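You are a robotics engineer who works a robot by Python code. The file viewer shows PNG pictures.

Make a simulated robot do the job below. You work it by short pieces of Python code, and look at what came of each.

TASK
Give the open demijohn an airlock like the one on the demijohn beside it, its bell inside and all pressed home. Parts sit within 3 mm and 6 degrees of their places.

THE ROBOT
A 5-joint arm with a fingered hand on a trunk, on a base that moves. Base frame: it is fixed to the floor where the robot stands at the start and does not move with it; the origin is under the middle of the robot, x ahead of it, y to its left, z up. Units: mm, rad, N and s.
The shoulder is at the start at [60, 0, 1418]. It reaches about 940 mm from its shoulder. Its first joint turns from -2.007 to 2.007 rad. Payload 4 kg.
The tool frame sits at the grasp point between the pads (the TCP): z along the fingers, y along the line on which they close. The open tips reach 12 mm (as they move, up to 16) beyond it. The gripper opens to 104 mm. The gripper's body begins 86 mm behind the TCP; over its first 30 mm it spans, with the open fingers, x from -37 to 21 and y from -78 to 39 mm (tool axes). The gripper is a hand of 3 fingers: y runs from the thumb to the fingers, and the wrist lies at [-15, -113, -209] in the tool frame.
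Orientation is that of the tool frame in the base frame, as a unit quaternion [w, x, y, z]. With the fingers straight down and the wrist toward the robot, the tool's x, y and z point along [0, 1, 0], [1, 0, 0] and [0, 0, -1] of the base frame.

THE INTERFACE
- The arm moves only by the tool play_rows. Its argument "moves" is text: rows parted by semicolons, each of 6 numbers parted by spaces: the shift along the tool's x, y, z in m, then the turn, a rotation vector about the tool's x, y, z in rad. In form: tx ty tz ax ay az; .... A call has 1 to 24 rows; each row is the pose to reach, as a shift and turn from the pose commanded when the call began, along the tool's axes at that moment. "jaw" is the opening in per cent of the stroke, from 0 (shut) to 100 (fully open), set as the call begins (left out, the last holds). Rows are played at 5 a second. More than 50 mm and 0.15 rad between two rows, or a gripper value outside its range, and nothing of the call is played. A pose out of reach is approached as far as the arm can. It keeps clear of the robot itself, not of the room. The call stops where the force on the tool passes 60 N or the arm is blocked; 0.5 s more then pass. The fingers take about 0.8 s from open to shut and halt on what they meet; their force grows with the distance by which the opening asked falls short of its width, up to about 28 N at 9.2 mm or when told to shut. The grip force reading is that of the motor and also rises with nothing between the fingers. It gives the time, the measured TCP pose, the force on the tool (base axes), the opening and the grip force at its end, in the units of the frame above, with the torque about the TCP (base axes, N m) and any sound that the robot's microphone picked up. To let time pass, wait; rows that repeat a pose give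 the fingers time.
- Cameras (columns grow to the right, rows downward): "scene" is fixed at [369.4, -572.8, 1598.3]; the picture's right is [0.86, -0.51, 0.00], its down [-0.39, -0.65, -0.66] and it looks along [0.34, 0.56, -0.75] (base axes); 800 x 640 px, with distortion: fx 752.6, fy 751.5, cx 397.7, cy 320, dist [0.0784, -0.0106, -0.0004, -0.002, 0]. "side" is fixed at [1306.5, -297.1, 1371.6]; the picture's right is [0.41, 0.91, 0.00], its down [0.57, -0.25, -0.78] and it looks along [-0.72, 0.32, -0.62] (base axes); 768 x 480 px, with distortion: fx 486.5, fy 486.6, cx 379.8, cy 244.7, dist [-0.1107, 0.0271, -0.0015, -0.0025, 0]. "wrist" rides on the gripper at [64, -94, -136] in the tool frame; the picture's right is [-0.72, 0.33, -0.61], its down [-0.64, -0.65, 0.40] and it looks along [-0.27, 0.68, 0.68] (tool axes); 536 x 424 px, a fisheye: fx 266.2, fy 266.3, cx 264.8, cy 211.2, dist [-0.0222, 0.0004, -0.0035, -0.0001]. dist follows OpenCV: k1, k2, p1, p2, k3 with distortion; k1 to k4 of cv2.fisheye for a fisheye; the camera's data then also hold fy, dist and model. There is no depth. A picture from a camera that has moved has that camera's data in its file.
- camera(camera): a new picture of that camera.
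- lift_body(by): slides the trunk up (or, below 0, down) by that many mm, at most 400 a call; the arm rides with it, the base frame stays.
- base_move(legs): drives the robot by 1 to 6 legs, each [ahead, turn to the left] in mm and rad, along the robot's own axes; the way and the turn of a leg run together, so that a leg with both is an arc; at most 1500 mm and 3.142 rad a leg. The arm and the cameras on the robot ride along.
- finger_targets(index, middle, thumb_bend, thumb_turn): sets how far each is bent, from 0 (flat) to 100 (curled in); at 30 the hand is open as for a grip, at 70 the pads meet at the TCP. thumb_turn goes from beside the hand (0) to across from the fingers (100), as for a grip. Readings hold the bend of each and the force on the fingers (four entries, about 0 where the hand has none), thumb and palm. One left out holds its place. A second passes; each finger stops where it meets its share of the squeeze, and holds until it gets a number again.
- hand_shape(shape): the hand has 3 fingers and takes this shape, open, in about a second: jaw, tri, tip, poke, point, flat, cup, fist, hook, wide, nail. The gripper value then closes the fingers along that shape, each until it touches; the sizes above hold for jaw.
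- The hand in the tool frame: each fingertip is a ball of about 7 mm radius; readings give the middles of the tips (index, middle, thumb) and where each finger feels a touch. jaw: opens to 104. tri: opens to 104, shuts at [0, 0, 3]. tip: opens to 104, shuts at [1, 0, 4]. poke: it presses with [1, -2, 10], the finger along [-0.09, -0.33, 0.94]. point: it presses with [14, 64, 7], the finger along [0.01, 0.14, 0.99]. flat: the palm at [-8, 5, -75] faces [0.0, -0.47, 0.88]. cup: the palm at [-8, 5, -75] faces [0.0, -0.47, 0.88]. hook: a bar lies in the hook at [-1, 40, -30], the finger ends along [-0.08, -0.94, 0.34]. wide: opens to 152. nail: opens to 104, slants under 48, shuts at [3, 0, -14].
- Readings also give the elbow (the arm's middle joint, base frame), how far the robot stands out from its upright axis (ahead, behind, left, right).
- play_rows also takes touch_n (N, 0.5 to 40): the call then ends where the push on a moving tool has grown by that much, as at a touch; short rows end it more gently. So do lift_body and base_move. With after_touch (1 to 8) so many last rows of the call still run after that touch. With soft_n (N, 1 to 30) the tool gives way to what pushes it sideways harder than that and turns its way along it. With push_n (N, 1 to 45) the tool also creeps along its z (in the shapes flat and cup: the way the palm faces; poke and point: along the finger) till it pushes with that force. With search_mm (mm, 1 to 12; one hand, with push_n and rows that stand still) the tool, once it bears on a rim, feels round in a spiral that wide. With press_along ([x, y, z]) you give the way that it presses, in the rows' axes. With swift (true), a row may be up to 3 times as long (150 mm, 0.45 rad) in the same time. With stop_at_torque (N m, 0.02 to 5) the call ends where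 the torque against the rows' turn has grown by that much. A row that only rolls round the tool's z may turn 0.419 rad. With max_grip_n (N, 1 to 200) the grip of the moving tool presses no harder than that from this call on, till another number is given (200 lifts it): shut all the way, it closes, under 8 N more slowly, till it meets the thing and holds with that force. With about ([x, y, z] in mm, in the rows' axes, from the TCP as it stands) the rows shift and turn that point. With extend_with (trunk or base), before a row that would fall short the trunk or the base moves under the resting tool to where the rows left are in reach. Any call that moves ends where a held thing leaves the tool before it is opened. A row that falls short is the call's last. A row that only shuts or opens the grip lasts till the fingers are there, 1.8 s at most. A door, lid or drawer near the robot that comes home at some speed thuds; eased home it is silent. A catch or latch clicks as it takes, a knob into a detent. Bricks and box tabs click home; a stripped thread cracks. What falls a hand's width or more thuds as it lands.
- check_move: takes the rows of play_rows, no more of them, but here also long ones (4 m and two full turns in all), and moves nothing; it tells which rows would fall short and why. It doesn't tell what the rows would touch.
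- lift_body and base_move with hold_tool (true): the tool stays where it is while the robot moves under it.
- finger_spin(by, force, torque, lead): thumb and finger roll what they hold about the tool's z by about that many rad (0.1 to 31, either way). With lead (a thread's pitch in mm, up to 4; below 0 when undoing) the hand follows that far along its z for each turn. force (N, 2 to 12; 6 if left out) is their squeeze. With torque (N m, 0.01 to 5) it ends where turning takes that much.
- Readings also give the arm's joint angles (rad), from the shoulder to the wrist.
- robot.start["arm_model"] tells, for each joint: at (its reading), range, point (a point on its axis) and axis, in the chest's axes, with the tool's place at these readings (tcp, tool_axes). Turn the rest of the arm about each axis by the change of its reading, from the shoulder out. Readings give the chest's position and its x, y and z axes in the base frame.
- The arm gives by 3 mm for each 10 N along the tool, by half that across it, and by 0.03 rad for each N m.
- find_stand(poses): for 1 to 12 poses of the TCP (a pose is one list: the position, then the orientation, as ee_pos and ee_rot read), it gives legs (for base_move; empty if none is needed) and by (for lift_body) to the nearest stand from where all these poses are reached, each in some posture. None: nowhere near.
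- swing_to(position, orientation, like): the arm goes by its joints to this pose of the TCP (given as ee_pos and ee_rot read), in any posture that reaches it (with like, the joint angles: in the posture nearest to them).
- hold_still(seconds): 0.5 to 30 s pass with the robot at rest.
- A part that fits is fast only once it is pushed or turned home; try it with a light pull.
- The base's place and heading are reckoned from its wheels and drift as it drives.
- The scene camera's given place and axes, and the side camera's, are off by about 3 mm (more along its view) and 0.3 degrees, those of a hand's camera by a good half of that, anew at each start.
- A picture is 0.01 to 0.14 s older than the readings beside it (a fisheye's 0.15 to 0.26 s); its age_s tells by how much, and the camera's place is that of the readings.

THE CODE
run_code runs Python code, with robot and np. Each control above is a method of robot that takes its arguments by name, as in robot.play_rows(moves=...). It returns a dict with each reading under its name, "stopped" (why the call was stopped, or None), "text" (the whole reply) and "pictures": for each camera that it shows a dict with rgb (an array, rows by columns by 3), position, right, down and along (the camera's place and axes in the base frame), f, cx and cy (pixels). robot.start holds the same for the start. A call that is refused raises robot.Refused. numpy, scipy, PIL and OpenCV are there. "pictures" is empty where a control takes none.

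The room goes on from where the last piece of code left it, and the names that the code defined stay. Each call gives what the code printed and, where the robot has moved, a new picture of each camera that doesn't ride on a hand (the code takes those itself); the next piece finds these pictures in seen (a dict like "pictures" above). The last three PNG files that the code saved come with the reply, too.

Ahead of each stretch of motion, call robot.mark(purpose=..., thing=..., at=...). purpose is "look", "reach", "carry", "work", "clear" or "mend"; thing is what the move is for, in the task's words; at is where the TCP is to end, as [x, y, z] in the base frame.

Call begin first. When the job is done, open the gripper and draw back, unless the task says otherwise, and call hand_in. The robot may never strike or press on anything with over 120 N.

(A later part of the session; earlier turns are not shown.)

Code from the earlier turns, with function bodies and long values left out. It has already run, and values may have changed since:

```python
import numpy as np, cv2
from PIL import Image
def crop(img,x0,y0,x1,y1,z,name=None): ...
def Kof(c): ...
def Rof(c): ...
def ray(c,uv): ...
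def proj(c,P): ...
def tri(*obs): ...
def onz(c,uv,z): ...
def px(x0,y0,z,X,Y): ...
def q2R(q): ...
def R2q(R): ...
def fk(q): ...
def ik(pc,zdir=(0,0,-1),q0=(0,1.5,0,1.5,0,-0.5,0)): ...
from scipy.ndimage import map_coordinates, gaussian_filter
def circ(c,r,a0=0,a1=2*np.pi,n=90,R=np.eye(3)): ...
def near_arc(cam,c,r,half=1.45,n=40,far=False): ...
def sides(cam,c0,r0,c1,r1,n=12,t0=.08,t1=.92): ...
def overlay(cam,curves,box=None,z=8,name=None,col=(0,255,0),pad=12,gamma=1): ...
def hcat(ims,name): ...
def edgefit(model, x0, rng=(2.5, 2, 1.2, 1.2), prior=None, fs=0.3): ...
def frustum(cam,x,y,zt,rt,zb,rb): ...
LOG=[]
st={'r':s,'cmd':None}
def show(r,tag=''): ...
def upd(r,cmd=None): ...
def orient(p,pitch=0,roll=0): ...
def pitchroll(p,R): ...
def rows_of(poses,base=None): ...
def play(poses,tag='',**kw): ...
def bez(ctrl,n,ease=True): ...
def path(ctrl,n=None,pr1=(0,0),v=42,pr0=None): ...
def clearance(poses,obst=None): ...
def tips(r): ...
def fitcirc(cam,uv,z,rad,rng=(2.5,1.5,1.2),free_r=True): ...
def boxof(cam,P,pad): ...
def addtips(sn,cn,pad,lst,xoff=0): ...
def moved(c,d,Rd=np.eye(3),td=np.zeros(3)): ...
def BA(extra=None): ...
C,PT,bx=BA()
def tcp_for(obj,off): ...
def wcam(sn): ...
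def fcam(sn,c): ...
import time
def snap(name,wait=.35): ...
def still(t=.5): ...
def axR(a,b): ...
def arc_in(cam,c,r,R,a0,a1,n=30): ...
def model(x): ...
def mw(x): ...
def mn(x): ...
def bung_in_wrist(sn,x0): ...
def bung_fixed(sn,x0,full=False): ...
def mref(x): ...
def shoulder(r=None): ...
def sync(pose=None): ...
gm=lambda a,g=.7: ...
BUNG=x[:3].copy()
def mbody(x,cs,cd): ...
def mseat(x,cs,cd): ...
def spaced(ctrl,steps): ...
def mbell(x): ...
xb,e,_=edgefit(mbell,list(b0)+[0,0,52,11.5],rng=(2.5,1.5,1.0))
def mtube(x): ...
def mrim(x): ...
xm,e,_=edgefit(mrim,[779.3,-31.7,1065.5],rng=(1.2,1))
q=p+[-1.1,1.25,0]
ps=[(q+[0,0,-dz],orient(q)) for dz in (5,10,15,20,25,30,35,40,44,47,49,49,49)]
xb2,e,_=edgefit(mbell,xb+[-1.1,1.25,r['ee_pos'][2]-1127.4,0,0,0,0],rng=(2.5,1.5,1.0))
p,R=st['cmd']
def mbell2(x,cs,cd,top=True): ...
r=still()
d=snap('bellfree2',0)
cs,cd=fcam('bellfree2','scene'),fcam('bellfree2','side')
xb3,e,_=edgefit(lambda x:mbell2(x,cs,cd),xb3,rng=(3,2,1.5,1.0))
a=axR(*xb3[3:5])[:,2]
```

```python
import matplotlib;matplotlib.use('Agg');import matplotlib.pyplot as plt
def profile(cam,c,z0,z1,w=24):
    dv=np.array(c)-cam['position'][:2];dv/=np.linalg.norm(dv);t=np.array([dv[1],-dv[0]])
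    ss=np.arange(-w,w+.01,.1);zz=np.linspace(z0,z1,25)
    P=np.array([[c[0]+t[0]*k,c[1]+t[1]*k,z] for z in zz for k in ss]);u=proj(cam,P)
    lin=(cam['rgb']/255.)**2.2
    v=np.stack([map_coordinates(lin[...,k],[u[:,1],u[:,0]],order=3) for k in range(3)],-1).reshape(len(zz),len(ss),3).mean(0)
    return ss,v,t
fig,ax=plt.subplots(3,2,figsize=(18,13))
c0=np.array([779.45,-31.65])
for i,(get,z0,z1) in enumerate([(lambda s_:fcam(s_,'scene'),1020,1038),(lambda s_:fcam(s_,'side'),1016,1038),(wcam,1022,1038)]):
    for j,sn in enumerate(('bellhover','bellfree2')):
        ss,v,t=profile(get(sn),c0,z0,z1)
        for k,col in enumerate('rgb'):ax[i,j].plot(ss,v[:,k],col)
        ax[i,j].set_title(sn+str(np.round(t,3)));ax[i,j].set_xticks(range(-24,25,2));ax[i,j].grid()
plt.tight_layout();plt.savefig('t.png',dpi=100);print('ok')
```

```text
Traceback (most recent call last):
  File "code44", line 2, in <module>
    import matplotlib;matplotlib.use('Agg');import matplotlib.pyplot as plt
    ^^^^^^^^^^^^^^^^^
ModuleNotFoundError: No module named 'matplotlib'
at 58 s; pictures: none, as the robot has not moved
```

```python
def profile(cam,c,z0,z1,w=24):
    dv=np.array(c)-cam['position'][:2];dv/=np.linalg.norm(dv);t=np.array([dv[1],-dv[0]])
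    ss=np.arange(-w,w+.01,.1);zz=np.linspace(z0,z1,25)
    P=np.array([[c[0]+t[0]*k,c[1]+t[1]*k,z] for z in zz for k in ss]);u=proj(cam,P)
    lin=(cam['rgb']/255.)
    v=np.stack([map_coordinates(lin[...,k],[u[:,1],u[:,0]],order=3) for k in range(3)],-1).reshape(len(zz),len(ss),3).mean(0)
    return ss,v,t
def plot(ss,v,title):
    W,H=960,330;im=np.full((H,W,3),255,np.uint8);X=lambda s_:(s_-ss[0])/(ss[-1]-ss[0])*(W-1)
    for k in range(-22,23,2):
        cv2.line(im,(int(X(k)),0),(int(X(k)),H),(215,215,215) if k else (0,0,0),1);cv2.putText(im,str(k),(int(X(k))-8,H-4),0,.4,(0,0,0),1)
    for k,col in enumerate([(220,0,0),(0,160,0),(0,0,220)]):cv2.polylines(im,[np.c_[X(ss),H-20-v[:,k]*(H-30)].astype(np.int32)],False,col,1,cv2.LINE_AA)
    cv2.putText(im,title,(5,15),0,.5,(0,0,0),1);return im
c0=np.array([779.45,-31.65]);rows=[]
VIEWS=[(lambda s_:fcam(s_,'scene'),1020,1038),(lambda s_:fcam(s_,'side'),1016,1038),(wcam,1022,1038)]
for get,z0,z1 in VIEWS:
    row=[]
    for sn in('bellhover','bellfree2'):
        ss,v,t=profile(get(sn),c0,z0,z1);row.append(plot(ss,v,sn+str(np.round(t,3))))
    rows.append(np.hstack(row))
Image.fromarray(np.vstack(rows)).save('t.png');print('ok')
```

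```text
ok
at 58 s; pictures: t.png
```

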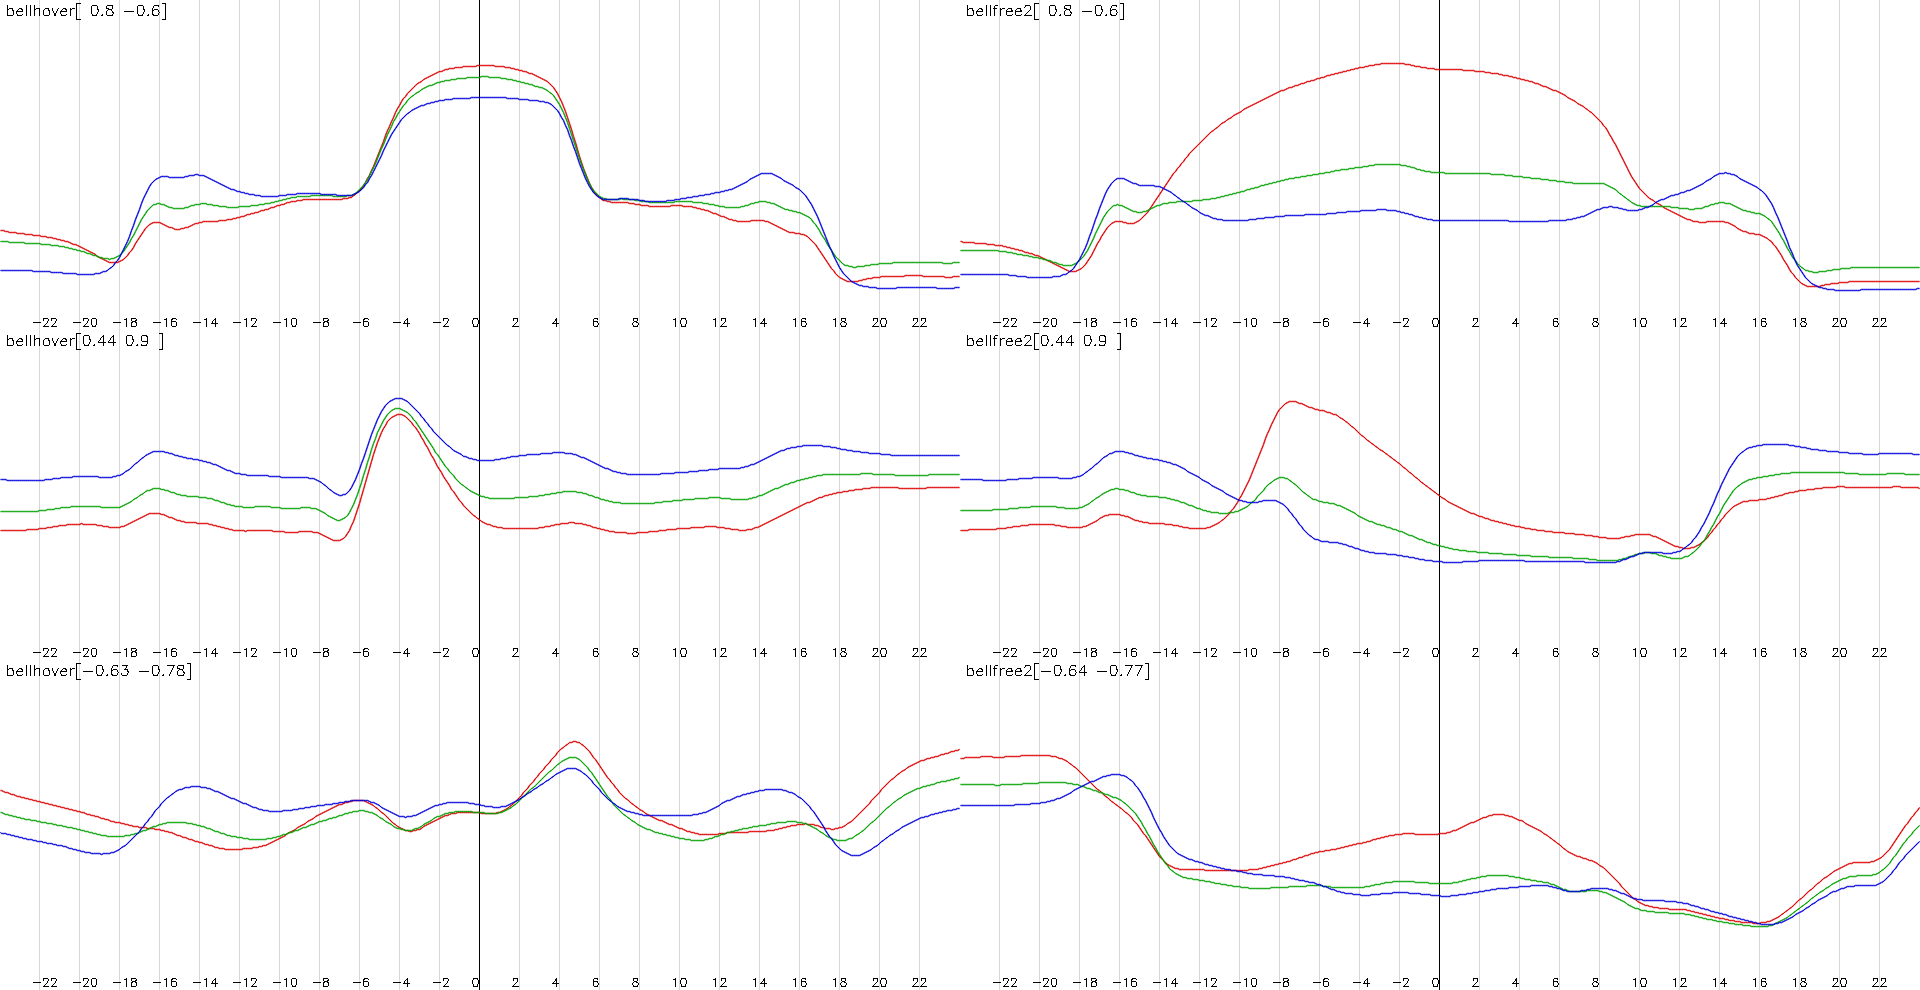

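```python
def bell_off(sn,z0=1012,z1=1030):
    # offset of the bell from the tube's axis, from its two side edges in each fixed camera
    A=[];b=[];out=[]
    for c in('scene','side'):
        za,zb=(z0+6,z1+6) if c=='scene' else (z0+3,z1+3)
        ss,v,t=profile(fcam(sn,c),c0,za,zb);ss,v0,t=profile(fcam('bellhover',c),c0,za,zb)
        g=np.linalg.norm(np.gradient(v-v0,axis=0),axis=1)
        cand=np.arange(-4.5,4.51,.05);sc=np.array([np.log(np.interp(k-11.5,ss,g)+1e-4)+np.log(np.interp(k+11.5,ss,g)+1e-4) for k in cand])
        k=cand[sc.argmax()];A.append(t);b.append(k)
    o=np.linalg.solve(A,b);print(sn,'z',z0,z1,'views',np.round(b,2),'offset',o,'=',round(float(np.hypot(*o)),2));return o
o=bell_off('bellfree2')
robot.mark(purpose='mend',thing='centre the bell inside the airlock body',at=[781,-27,1068])
p,R=st['cmd'];q=p+[1,1,20]
r=play([(p+[0,0,10],R),(q,orient(q))],'up')
r=robot.hand_shape(shape='poke');upd(r,st['cmd']);print(r['text'])
d=snap('poke',0)
cv=[circ(xm,14.5,n=40),tips(r)]
hcat([overlay(wcam('poke'),cv,z=4,pad=30,gamma=.7)]+[overlay(fcam('poke',c),cv,z=7,pad=25,gamma=.7) for c in('scene','side')],'u.png');print(tips(r))
```

```text
bellfree2 z 1012 1030 views [-2.3  2.4] offset [-0.64  2.99] = 3.06
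up t 58.6 pos [778.9, -25.6, 1097.9] z [0.007, 0.001, -1.0] F [0.3, 0.0, 0.0] M [-0.01, 0.03, 0.04] open 34.5 grip 0.0 stopped None
time: 60.2
ee_pos: [779.0, -25.6, 1097.6]
ee_rot: [0.002, 0.736, 0.677, 0.003]
ft_force: [0.3, -0.8, -0.7]
moment: [-0.03, 0.0, 0.03]
opening: 0.0
finger_force: 0.2
shape: poke
bend: [66.0, 90.0, 100.0, 93.0]
finger forces: [0.0, 0.0, 0.0, 0.1, 0.0, 0.0]
fingertips: [[1.0, 6.7, 5.3], [-9.4, -2.6, -43.0], [10.7, 1.2, -38.5]]
joint angles: [0.086, 0.354, 0.0, 2.168, 0.0, -0.033, 0.003]
elbow: [426.4, -13.0, 1574.5]
trunk travel left (down, up): [-780.0, 210.0]
robot x, y, heading: [216.7, 1.2, 0.007]
stands out: [608.0, 286.0, 326.0, 326.0]
chest position: [216.0, -0.2, 1266.7]
chest axes: [[1.0, 0.005, 0.0], [-0.005, 1.0, -0.0001], [0.0, 0.0001, 1.0]]
[[ 785.8   -25.16 1092.35]
 [ 775.32  -34.8  1140.56]
 [ 780.81  -15.08 1136.13]]
at 60 s; pictures: scene, side, u.png
```

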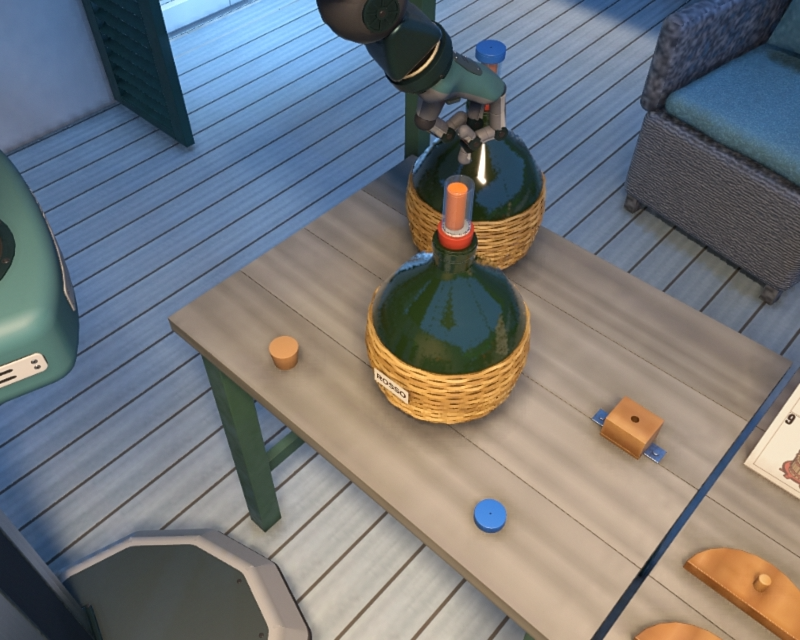

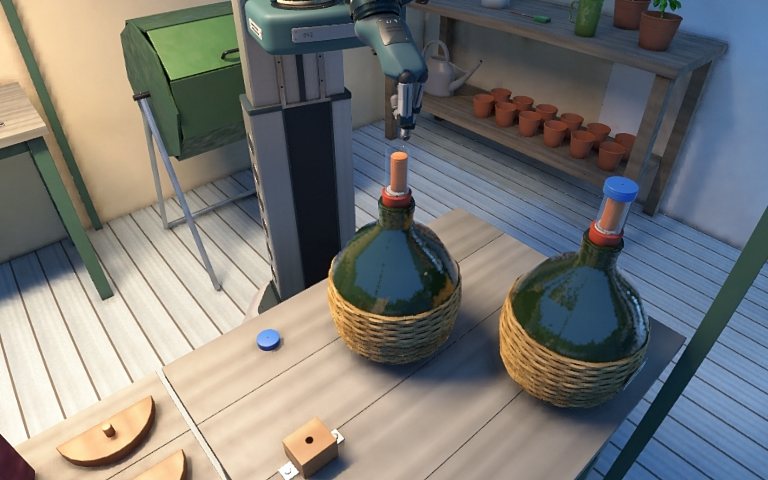

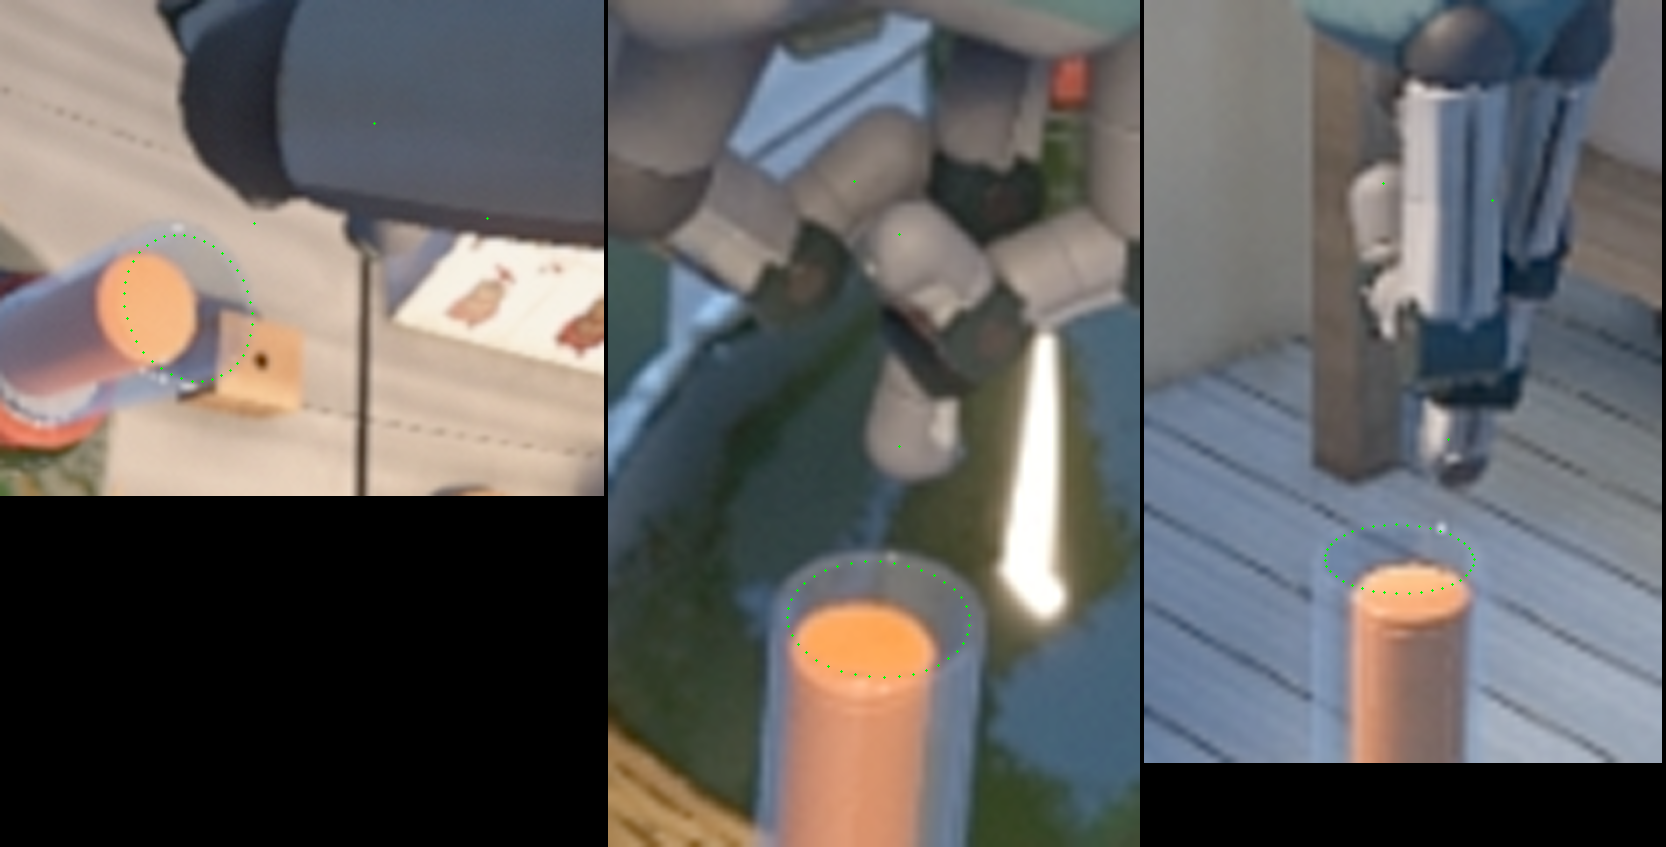

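```python
cs,cd=fcam('poke','scene'),fcam('poke','side')
b1=boxof(cs,np.vstack(cv),25);b2=boxof(cd,np.vstack(cv),25)
ball,e=tri((cs,px(b1[0],b1[1],7,910-608,436)),(cd,px(b2[0],b2[1],7,1453-1144,446)));print(ball,e)
tgt=c0+[-1.1,5.3];p,R=st['cmd'];q=p+np.r_[tgt-ball[:2],0];print(q-p)
ps=[(p+(q-p)*.6+[0,0,-3],orient(q)),(q+[0,0,-8],orient(q))]+[(q+[0,0,-dz],orient(q)) for dz in(13,17,20,23,25,26.5,28,29.5,31,32.5)]
r=play(ps,'touch',touch_n=1.5);print(r['text'])
d=snap('poke2',0)
bell_off('poke2',1006,1018);bell_off('poke2',1030,1042)
hcat([crop(gm(d['scene']['rgb'],.8),430,155,490,255,10),crop(gm(d['side']['rgb'],.7),375,130,422,212,12),crop(gm(d['wrist']['rgb']),175,225,295,320,6)],'v.png');time.sleep(.2);print('saved')
```

```text
[ 788.19  -24.97 1092.44] [0.62, 0.62]
[-9.84 -1.38  0.  ]
touch t 63.1 pos [770.7, -29.5, 1069.5] z [0.008, -0.003, -1.0] F [0.3, -0.2, 0.4] M [-0.03, -0.01, 0.0] open 0.0 grip 0.1 stopped stopped in row 12: the force on the tool changed by as much as was asked; the commanded pose now lies on the row's line, as far along as the tool got
time: 63.1
ee_pos: [770.7, -29.5, 1069.5]
ee_rot: [0.004, 0.738, 0.675, 0.002]
ft_force: [0.3, -0.2, 0.4]
moment: [-0.03, -0.01, 0.0]
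opening: 0.0
finger_force: 0.1
shape: poke
bend: [71.0, 93.0, 100.0, 100.0]
finger forces: [0.5, 0.0, 0.0, 0.1, 0.0, 0.1]
fingertips: [[2.0, 1.0, 2.7], [-9.0, -3.7, -46.6], [5.8, -3.1, -41.0]]
touch: [[5.2, -0.2, 6.9], -, -]
joint angles: [0.093, 0.407, 0.0, 2.206, 0.0, -0.124, -0.002]
elbow: [442.7, -15.0, 1563.2]
joints allow a turn about the tool's z of: [0.0, 0.0]
trunk travel left (down, up): [-780.0, 210.0]
robot x, y, heading: [216.7, 1.2, 0.007]
stands out: [596.0, 286.0, 326.0, 326.0]
chest position: [216.0, -0.3, 1266.6]
chest axes: [[1.0, 0.005, 0.0], [-0.005, 1.0, 0.0], [0.0, 0.0, 1.0]]
stopped in row 12: the force on the tool changed by as much as was asked; the commanded pose now lies on the row's line, as far along as the tool got
poke2 z 1006 1018 views [-2.4  2.2] offset [-0.85  2.88] = 3.0
poke2 z 1030 1042 views [-2.3  2.4] offset [-0.64  2.99] = 3.06
saved
at 63 s; pictures: scene, side, v.png
```

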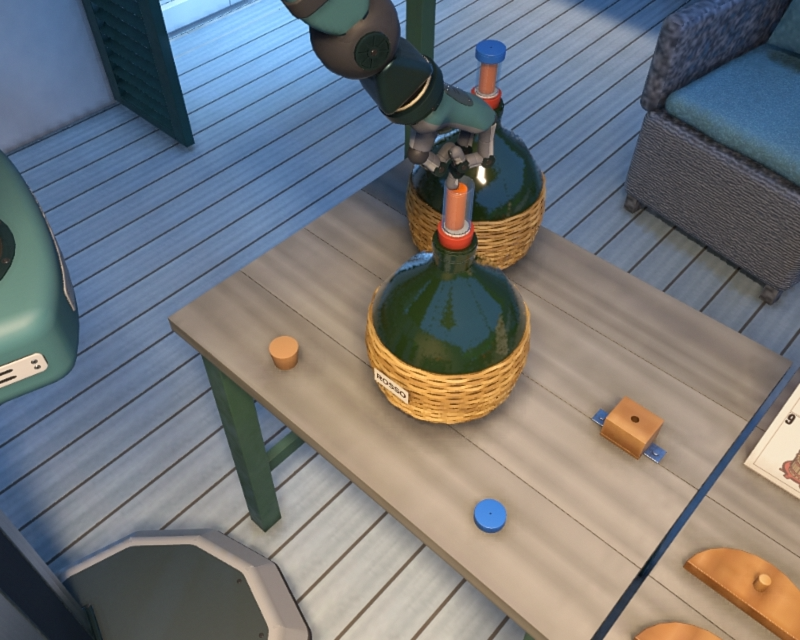

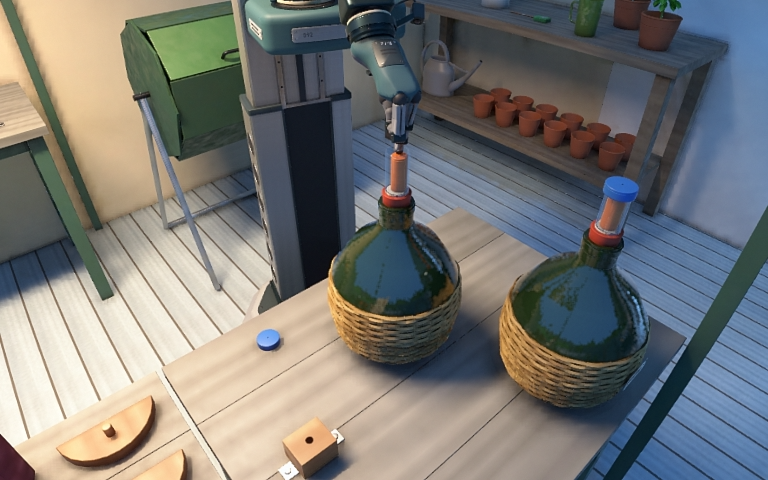

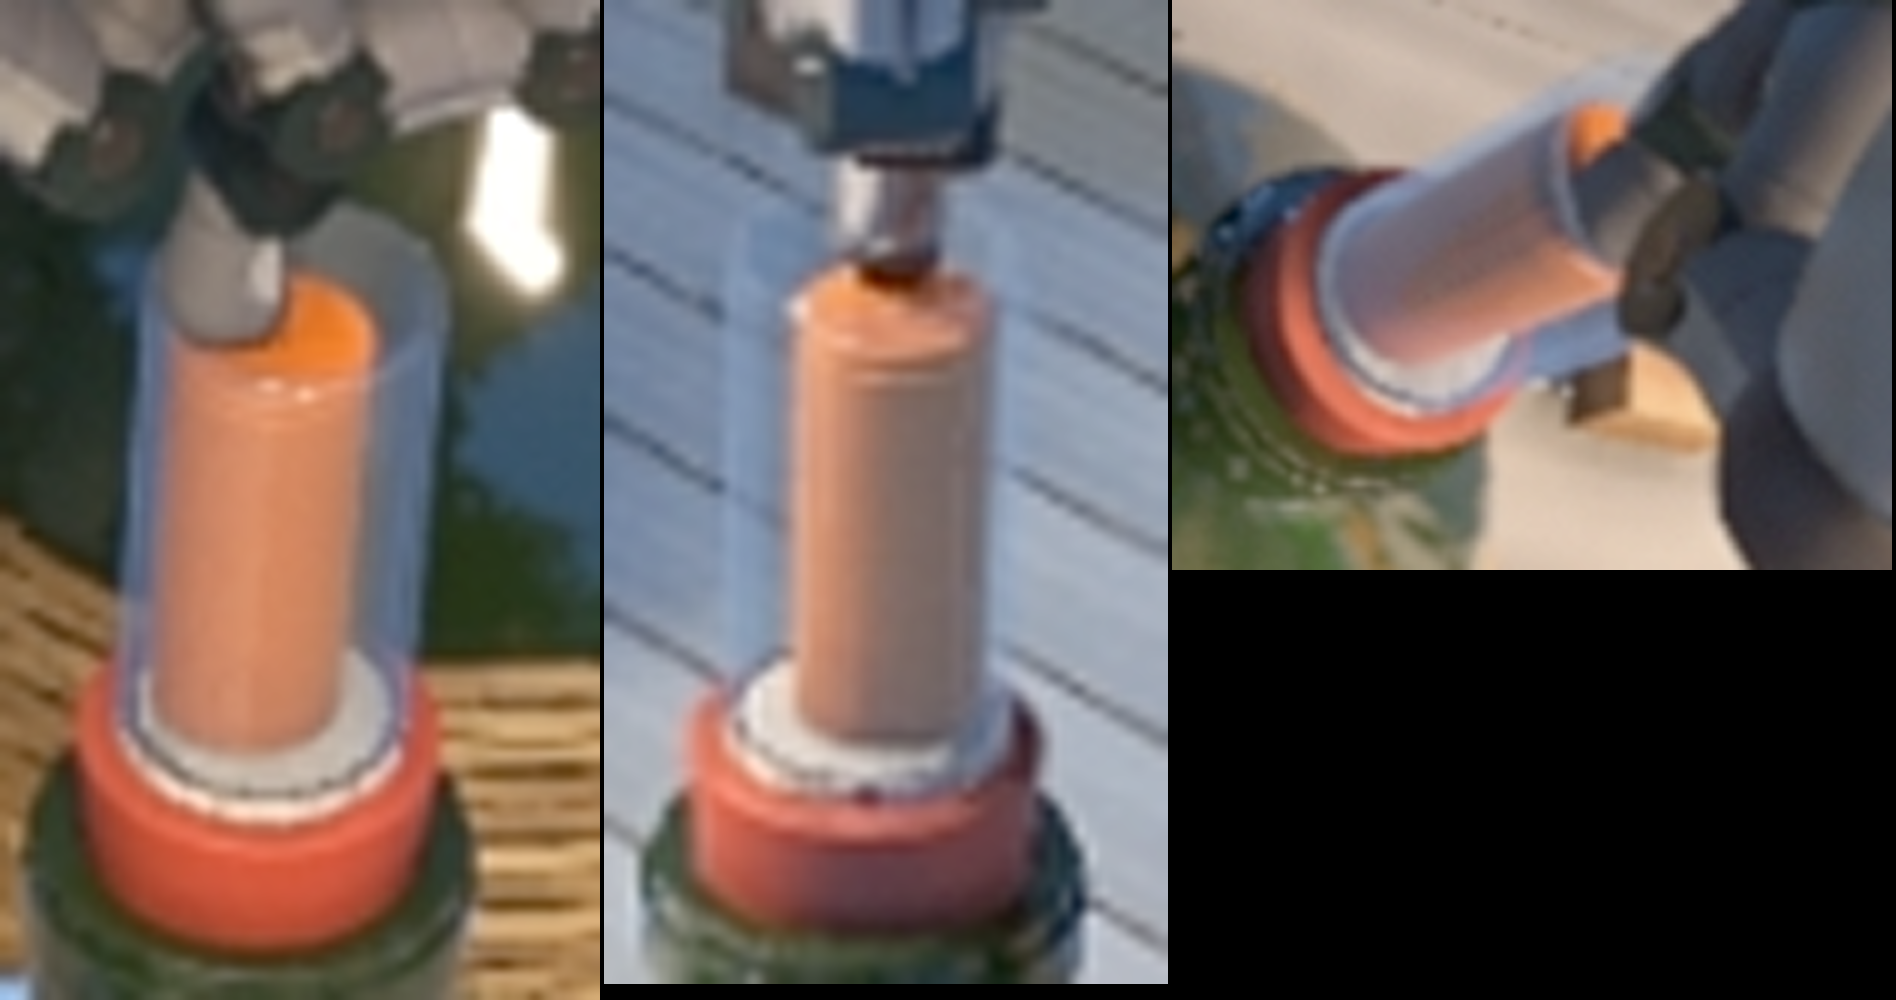

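```python
p=np.array(r['ee_pos']);st['cmd']=(p,orient(p))
dv=np.array([-.25,-.97,0])
ps=[(p+dv*k,orient(p+dv*k)) for k in(0,0,0,.6,1.2,1.8,2.4,2.8,2.8,2.8,2.8)]
r=play(ps,'drag',push_n=3.5,press_along=[0,0,1]);print(r['fingertips'],r.get('touch'),r['finger forces'],r.get('mean force'),tips(r)[0])
d=snap('drag1',0)
bell_off('drag1',1004,1014);bell_off('drag1',1032,1044)
hcat([crop(gm(d['scene']['rgb'],.8),430,155,490,255,10),crop(gm(d['side']['rgb'],.7),375,130,422,212,12),crop(gm(d['wrist']['rgb']),175,225,295,320,6)],'w.png');time.sleep(.2);print('saved')
```

```text
drag t 65.8 pos [769.1, -31.6, 1068.8] z [0.004, -0.002, -1.0] F [0.1, 0.2, 5.2] M [0.03, 0.0, 0.0] open 0.0 grip 0.0 stopped None
[[2.0, 1.0, 2.7], [-9.0, -3.7, -46.6], [5.8, -3.1, -41.0]] [[5.9, 3.9, 11.2], None, None] [4.6, 0.0, 0.1, 0.1, 0.0, 0.0] [0.87, 0.78, 4.01] [ 770.29  -29.7  1066.1 ]
drag1 z 1004 1014 views [-1.3  1.4] offset [-0.34  1.73] = 1.76
drag1 z 1032 1044 views [-1.8  1.6] offset [-0.67  2.12] = 2.22
saved
at 66 s; pictures: scene, side, w.png
```

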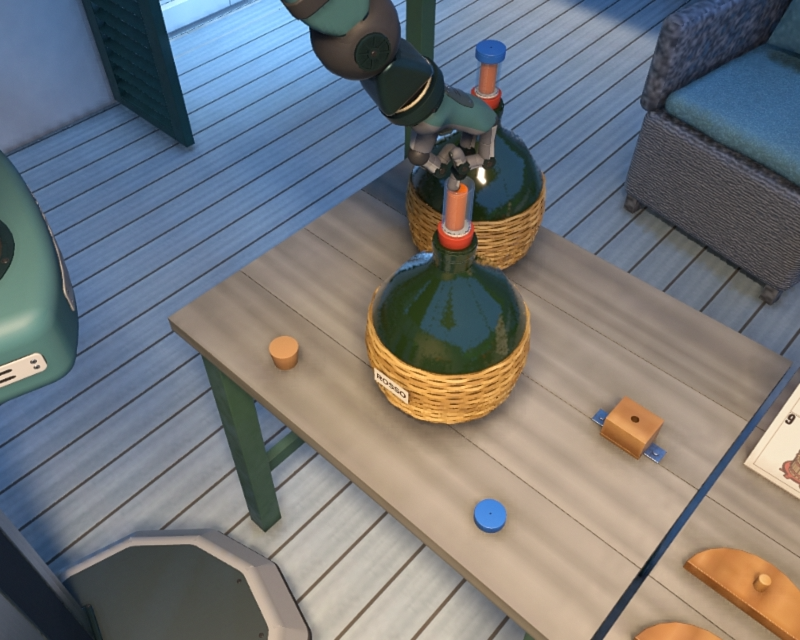

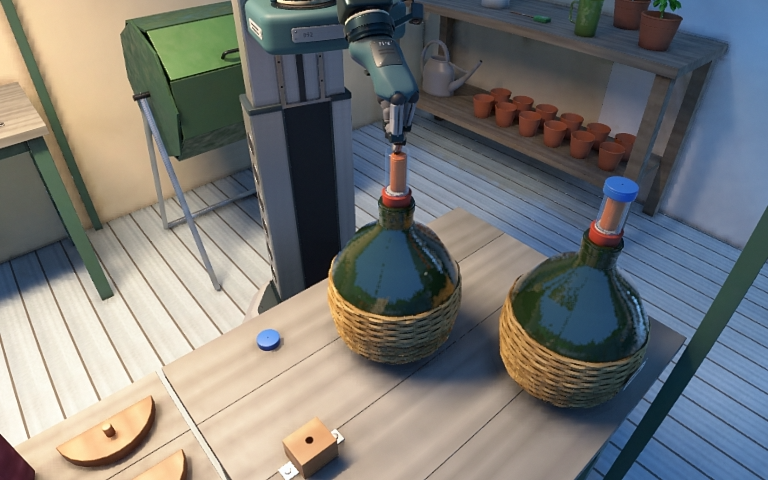

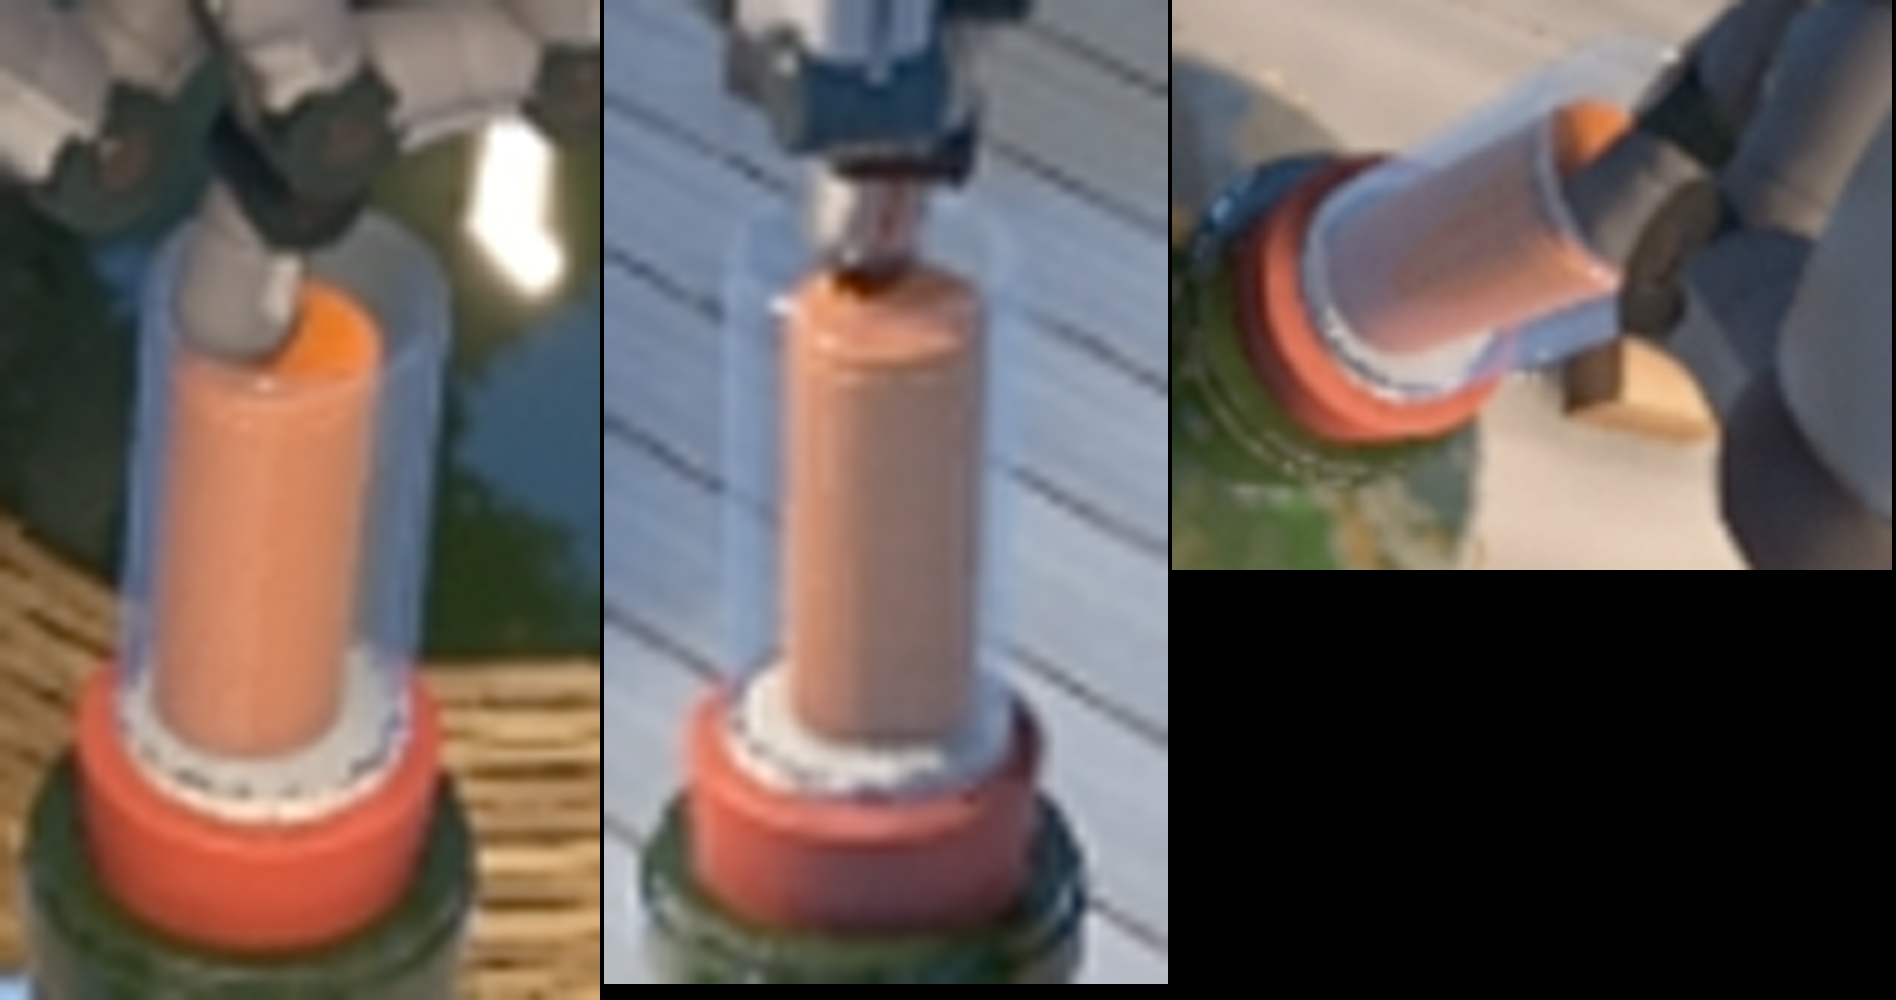

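```python
bell_off('drag1',1012,1030)
p=np.array(r['ee_pos']);st['cmd']=(p,orient(p))
dv=np.array([.3,-.95,0])
ps=[(p+dv*k,orient(p+dv*k)) for k in(.5,1.0,1.5,2.0,2.5,2.5,2.5)]
r=play(ps,'drag',push_n=3.5,press_along=[0,0,1]);print(r['fingertips'],r.get('touch'),r['finger forces'],r.get('mean force'),tips(r)[0])
d=snap('drag2',0)
bell_off('drag2',1008,1018);bell_off('drag2',1012,1030);bell_off('drag2',1032,1044)
hcat([crop(gm(d['scene']['rgb'],.8),430,155,490,255,10),crop(gm(d['side']['rgb'],.7),375,130,422,212,12),crop(gm(d['wrist']['rgb']),175,225,295,320,6)],'x.png');time.sleep(.2);print('saved')
```

```text
drag1 z 1012 1030 views [-2.1  1.3] offset [-1.12  2.01] = 2.3
drag t 67.7 pos [769.4, -33.5, 1066.5] z [0.003, -0.006, -1.0] F [-0.9, 0.4, 1.4] M [0.01, 0.0, 0.01] open 0.0 grip 0.0 stopped None
[[3.3, -7.0, 0.2], [-9.0, -3.7, -46.6], [5.8, -3.1, -41.0]] [[5.8, -5.7, 7.4], None, None] [1.1, 0.0, 0.0, 0.0, 0.1, 0.0] [0.33, 0.08, 1.39] [ 762.73  -29.57 1066.26]
drag2 z 1008 1018 views [-4.5  0.5] offset [-3.8   2.44] = 4.51
drag2 z 1012 1030 views [-4.5 -0. ] offset [-4.1   2.03] = 4.57
drag2 z 1032 1044 views [ 0.4 -0.2] offset [ 0.24 -0.34] = 0.42
saved
at 68 s; pictures: scene, side, x.png
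```

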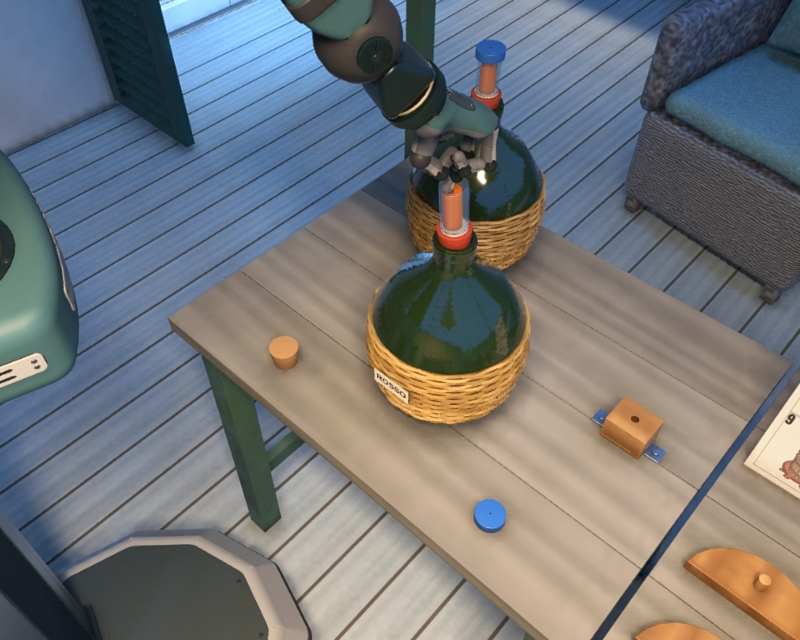

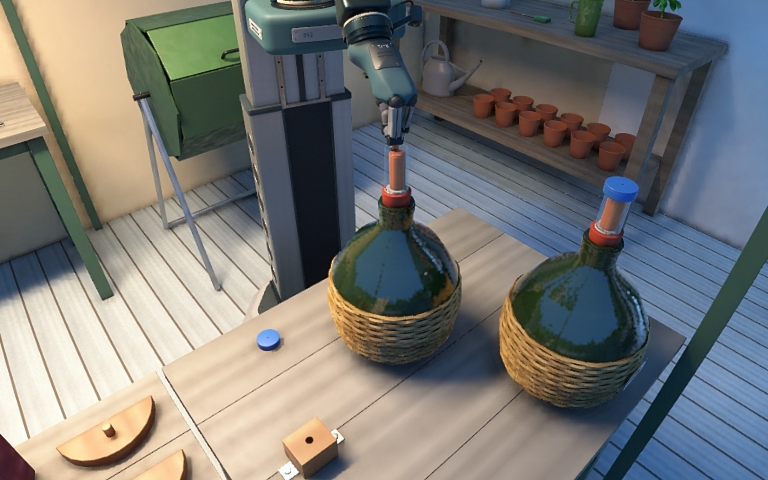

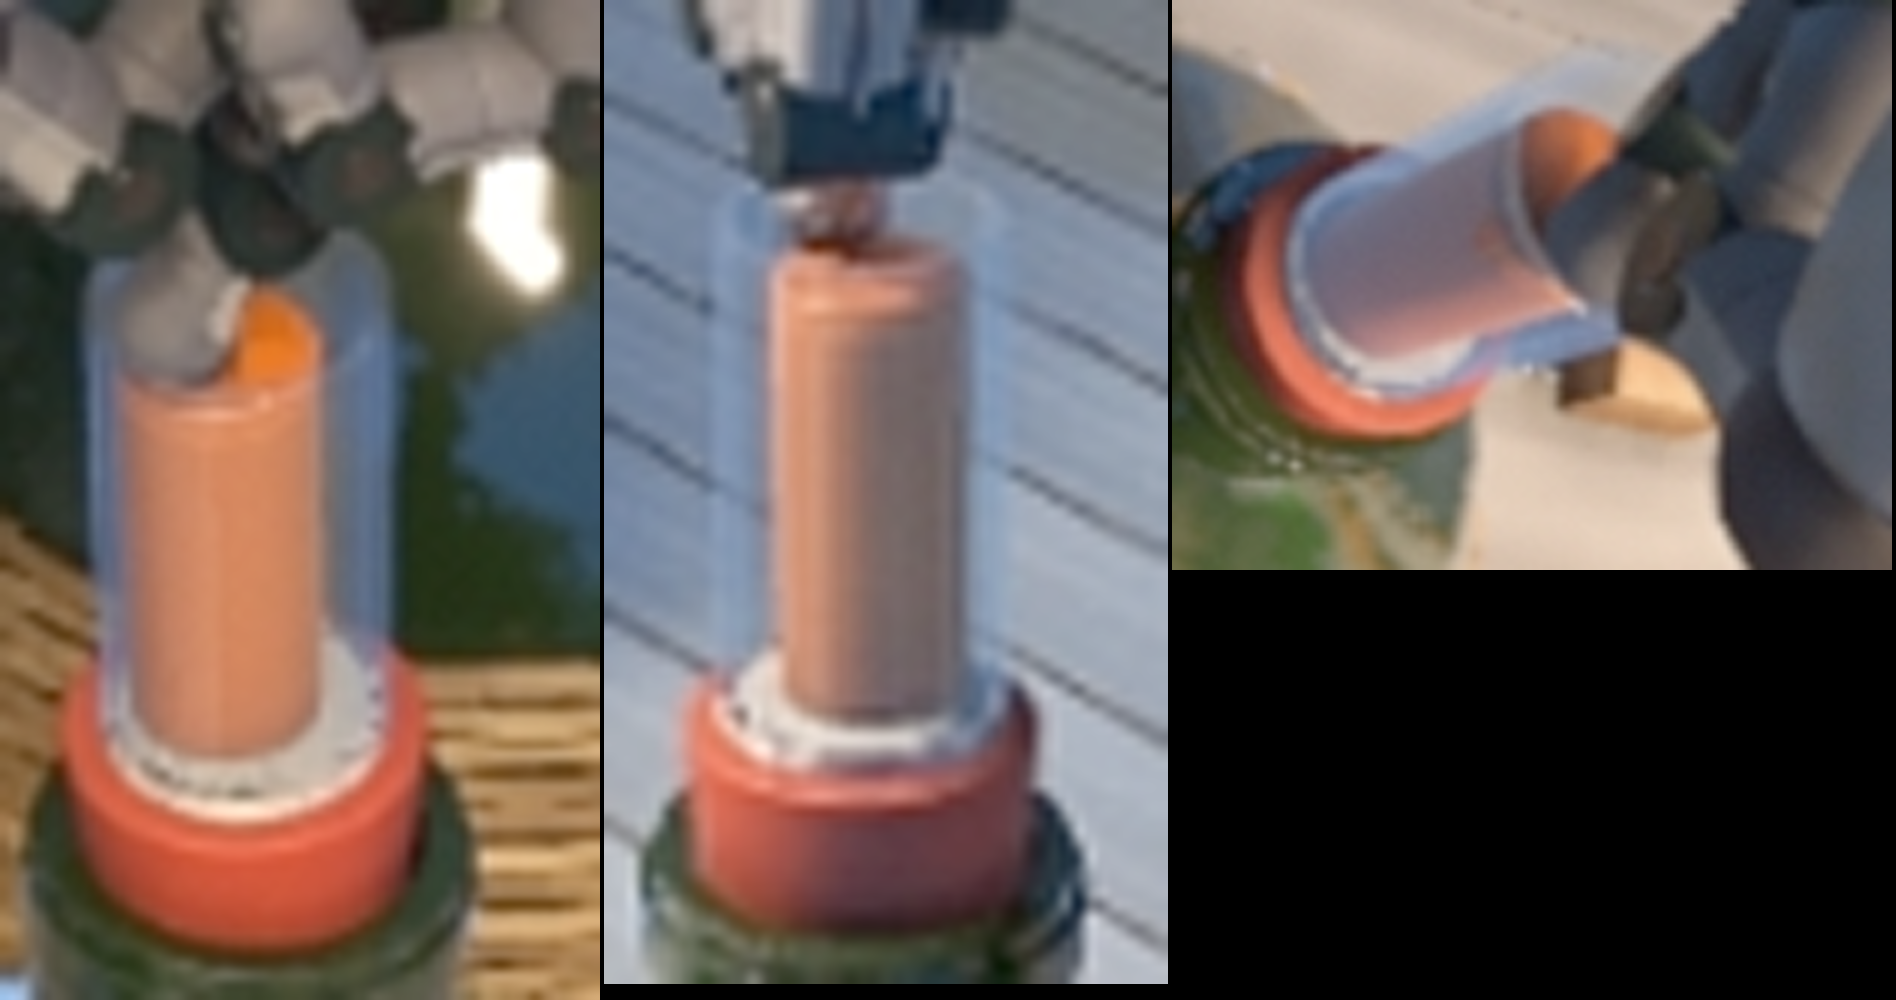

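```python
print(LOG[-1]['text']);print(LOG[-2]['text'])
def body_pose(sn,x0):
    cs,cd=fcam(sn,'scene'),fcam(sn,'side')
    def m(x):
        R=axR(x[3],x[4]);b=x[:3];a=R[:,2]
        o=[(c,arc_in(c,b,21.7,R,-1.9,1.9,50)) for c in(cs,cd)]
        o+=[(cs,k) for k in sides(cs,b+14*a,17.1,b+58*a,17.1,n=24)]+[(cd,sides(cd,b+12*a,17.1,b+58*a,17.1,n=30)[1])]
        return o
    x,e,_=edgefit(m,x0,rng=(2.5,1.5,1.2,1.0));print(sn,'bung top',x[:3],'lean deg',np.degrees(x[3:]),e)
    return x,[overlay(cam,[k for c,k in m(x) if c is cam]+[circ(PT['neck'],20.3,n=30)],z=9,pad=14,gamma=.8) for cam in(cs,cd)]
for sn in('bellhover','bellfree2','poke2','drag1'):body_pose(sn,list(BUNG)+[0,0])
xl,ims=body_pose('drag2',list(BUNG+[-1.7,0,1])+[-.07,0]);hcat(ims,'y.png')
```

```text
time: 67.7
ee_pos: [769.4, -33.5, 1066.5]
ee_rot: [0.003, 0.739, 0.674, -0.001]
ft_force: [-0.9, 0.4, 1.4]
mean force: [0.33, 0.08, 1.39]
moment: [0.01, 0.0, 0.01]
opening: 0.0
finger_force: 0.0
shape: poke
bend: [74.0, 93.0, 100.0, 100.0]
finger forces: [1.1, 0.0, 0.0, 0.0, 0.1, 0.0]
fingertips: [[3.3, -7.0, 0.2], [-9.0, -3.7, -46.6], [5.8, -3.1, -41.0]]
touch: [[5.8, -5.7, 7.4], -, -]
joint angles: [0.103, 0.414, 0.0, 2.203, 0.0, -0.124, -0.007]
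elbow: [444.7, -17.1, 1563.4]
joints allow a turn about the tool's z of: [0.0, 0.0]
trunk travel left (down, up): [-780.0, 210.0]
robot x, y, heading: [216.7, 1.2, 0.007]
stands out: [596.0, 286.0, 326.0, 326.0]
chest position: [215.8, -0.2, 1266.7]
chest axes: [[1.0, 0.005, 0.0002], [-0.005, 1.0, -0.0001], [-0.0002, 0.0001, 1.0]]
heard: pop
time: 65.8
ee_pos: [769.1, -31.6, 1068.8]
ee_rot: [0.002, 0.739, 0.674, 0.001]
ft_force: [0.1, 0.2, 5.2]
mean force: [0.87, 0.78, 4.01]
moment: [0.03, 0.0, 0.0]
opening: 0.0
finger_force: 0.0
shape: poke
bend: [71.0, 93.0, 100.0, 100.0]
finger forces: [4.6, 0.0, 0.1, 0.1, 0.0, 0.0]
fingertips: [[2.0, 1.0, 2.7], [-9.0, -3.7, -46.6], [5.8, -3.1, -41.0]]
touch: [[5.9, 3.9, 11.2], -, -]
joint angles: [0.099, 0.407, 0.0, 2.206, 0.0, -0.122, -0.003]
elbow: [442.7, -15.0, 1563.2]
joints allow a turn about the tool's z of: [0.0, 0.0]
trunk travel left (down, up): [-780.0, 210.0]
robot x, y, heading: [216.7, 1.2, 0.007]
stands out: [594.0, 286.0, 326.0, 326.0]
chest position: [215.5, -0.1, 1266.7]
chest axes: [[1.0, 0.005, 0.0004], [-0.005, 1.0, -0.0002], [-0.0004, 0.0002, 1.0]]
bellhover bung top [ 779.48  -31.57 1000.52] lean deg [-0.12 -0.29] 0.10208821635340806
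bellfree2 bung top [ 779.44  -31.57 1000.47] lean deg [-0.12 -0.28] 0.11496737137546628
poke2 bung top [ 779.41  -31.54 1000.46] lean deg [-0.1  -0.28] 0.1014069818523752
drag1 bung top [ 779.43  -31.59 1000.44] lean deg [ 0.01 -0.33] 0.0990617904203196
drag2 bung top [ 777.43  -31.4  1001.9 ] lean deg [-4.48  0.77] 0.10435148552051884
at 68 s; pictures: y.png
```

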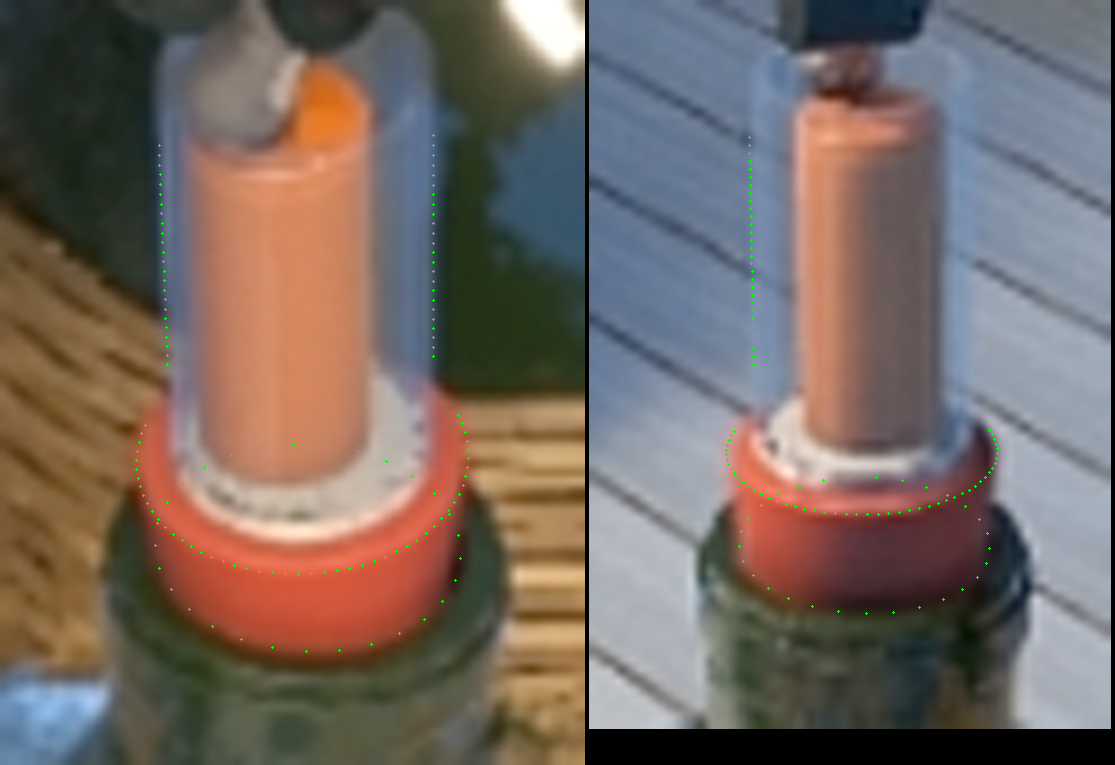

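```python
p=np.array(r['ee_pos']);st['cmd']=(p,orient(p))
robot.mark(purpose='mend',thing='take the finger off the bell; the bung has popped loose',at=(p+[4,0,8]).tolist())
ps=[(p+k,orient(p+k)) for k in np.array([(.5,0,1),(1,0,2),(1.6,0,3),(2.4,0,4.5),(3.4,0,6.5),(4,0,8),(4,0,8),(4,0,8)])]
r=play(ps,'ease');print(r['fingertips'],r.get('touch'),r['finger forces'],r.get('heard'),tips(r)[0])
d=snap('ease',0)
xl,ims=body_pose('ease',list(BUNG+[-.5,0,.5])+[-.02,0])
hcat([crop(gm(d['scene']['rgb'],.8),430,155,490,255,10),crop(gm(d['side']['rgb'],.7),375,130,422,212,12)]+ims,'z.png');time.sleep(.2);print('saved')
```

```text
ease t 69.5 pos [774.4, -33.8, 1071.1] z [0.004, -0.004, -1.0] F [0.1, 0.3, -0.2] M [0.05, 0.02, 0.02] open 0.0 grip 0.0 stopped None
[[2.4, -0.6, 2.8], [-9.0, -3.7, -46.6], [5.8, -3.1, -41.0]] None [0.0, 0.1, 0.0, 0.1, 0.1, 0.1] None [ 774.03  -31.37 1068.29]
ease bung top [ 779.62  -32.07 1001.72] lean deg [-0.    0.13] 0.11547238354608375
saved
at 70 s; pictures: scene, side
```

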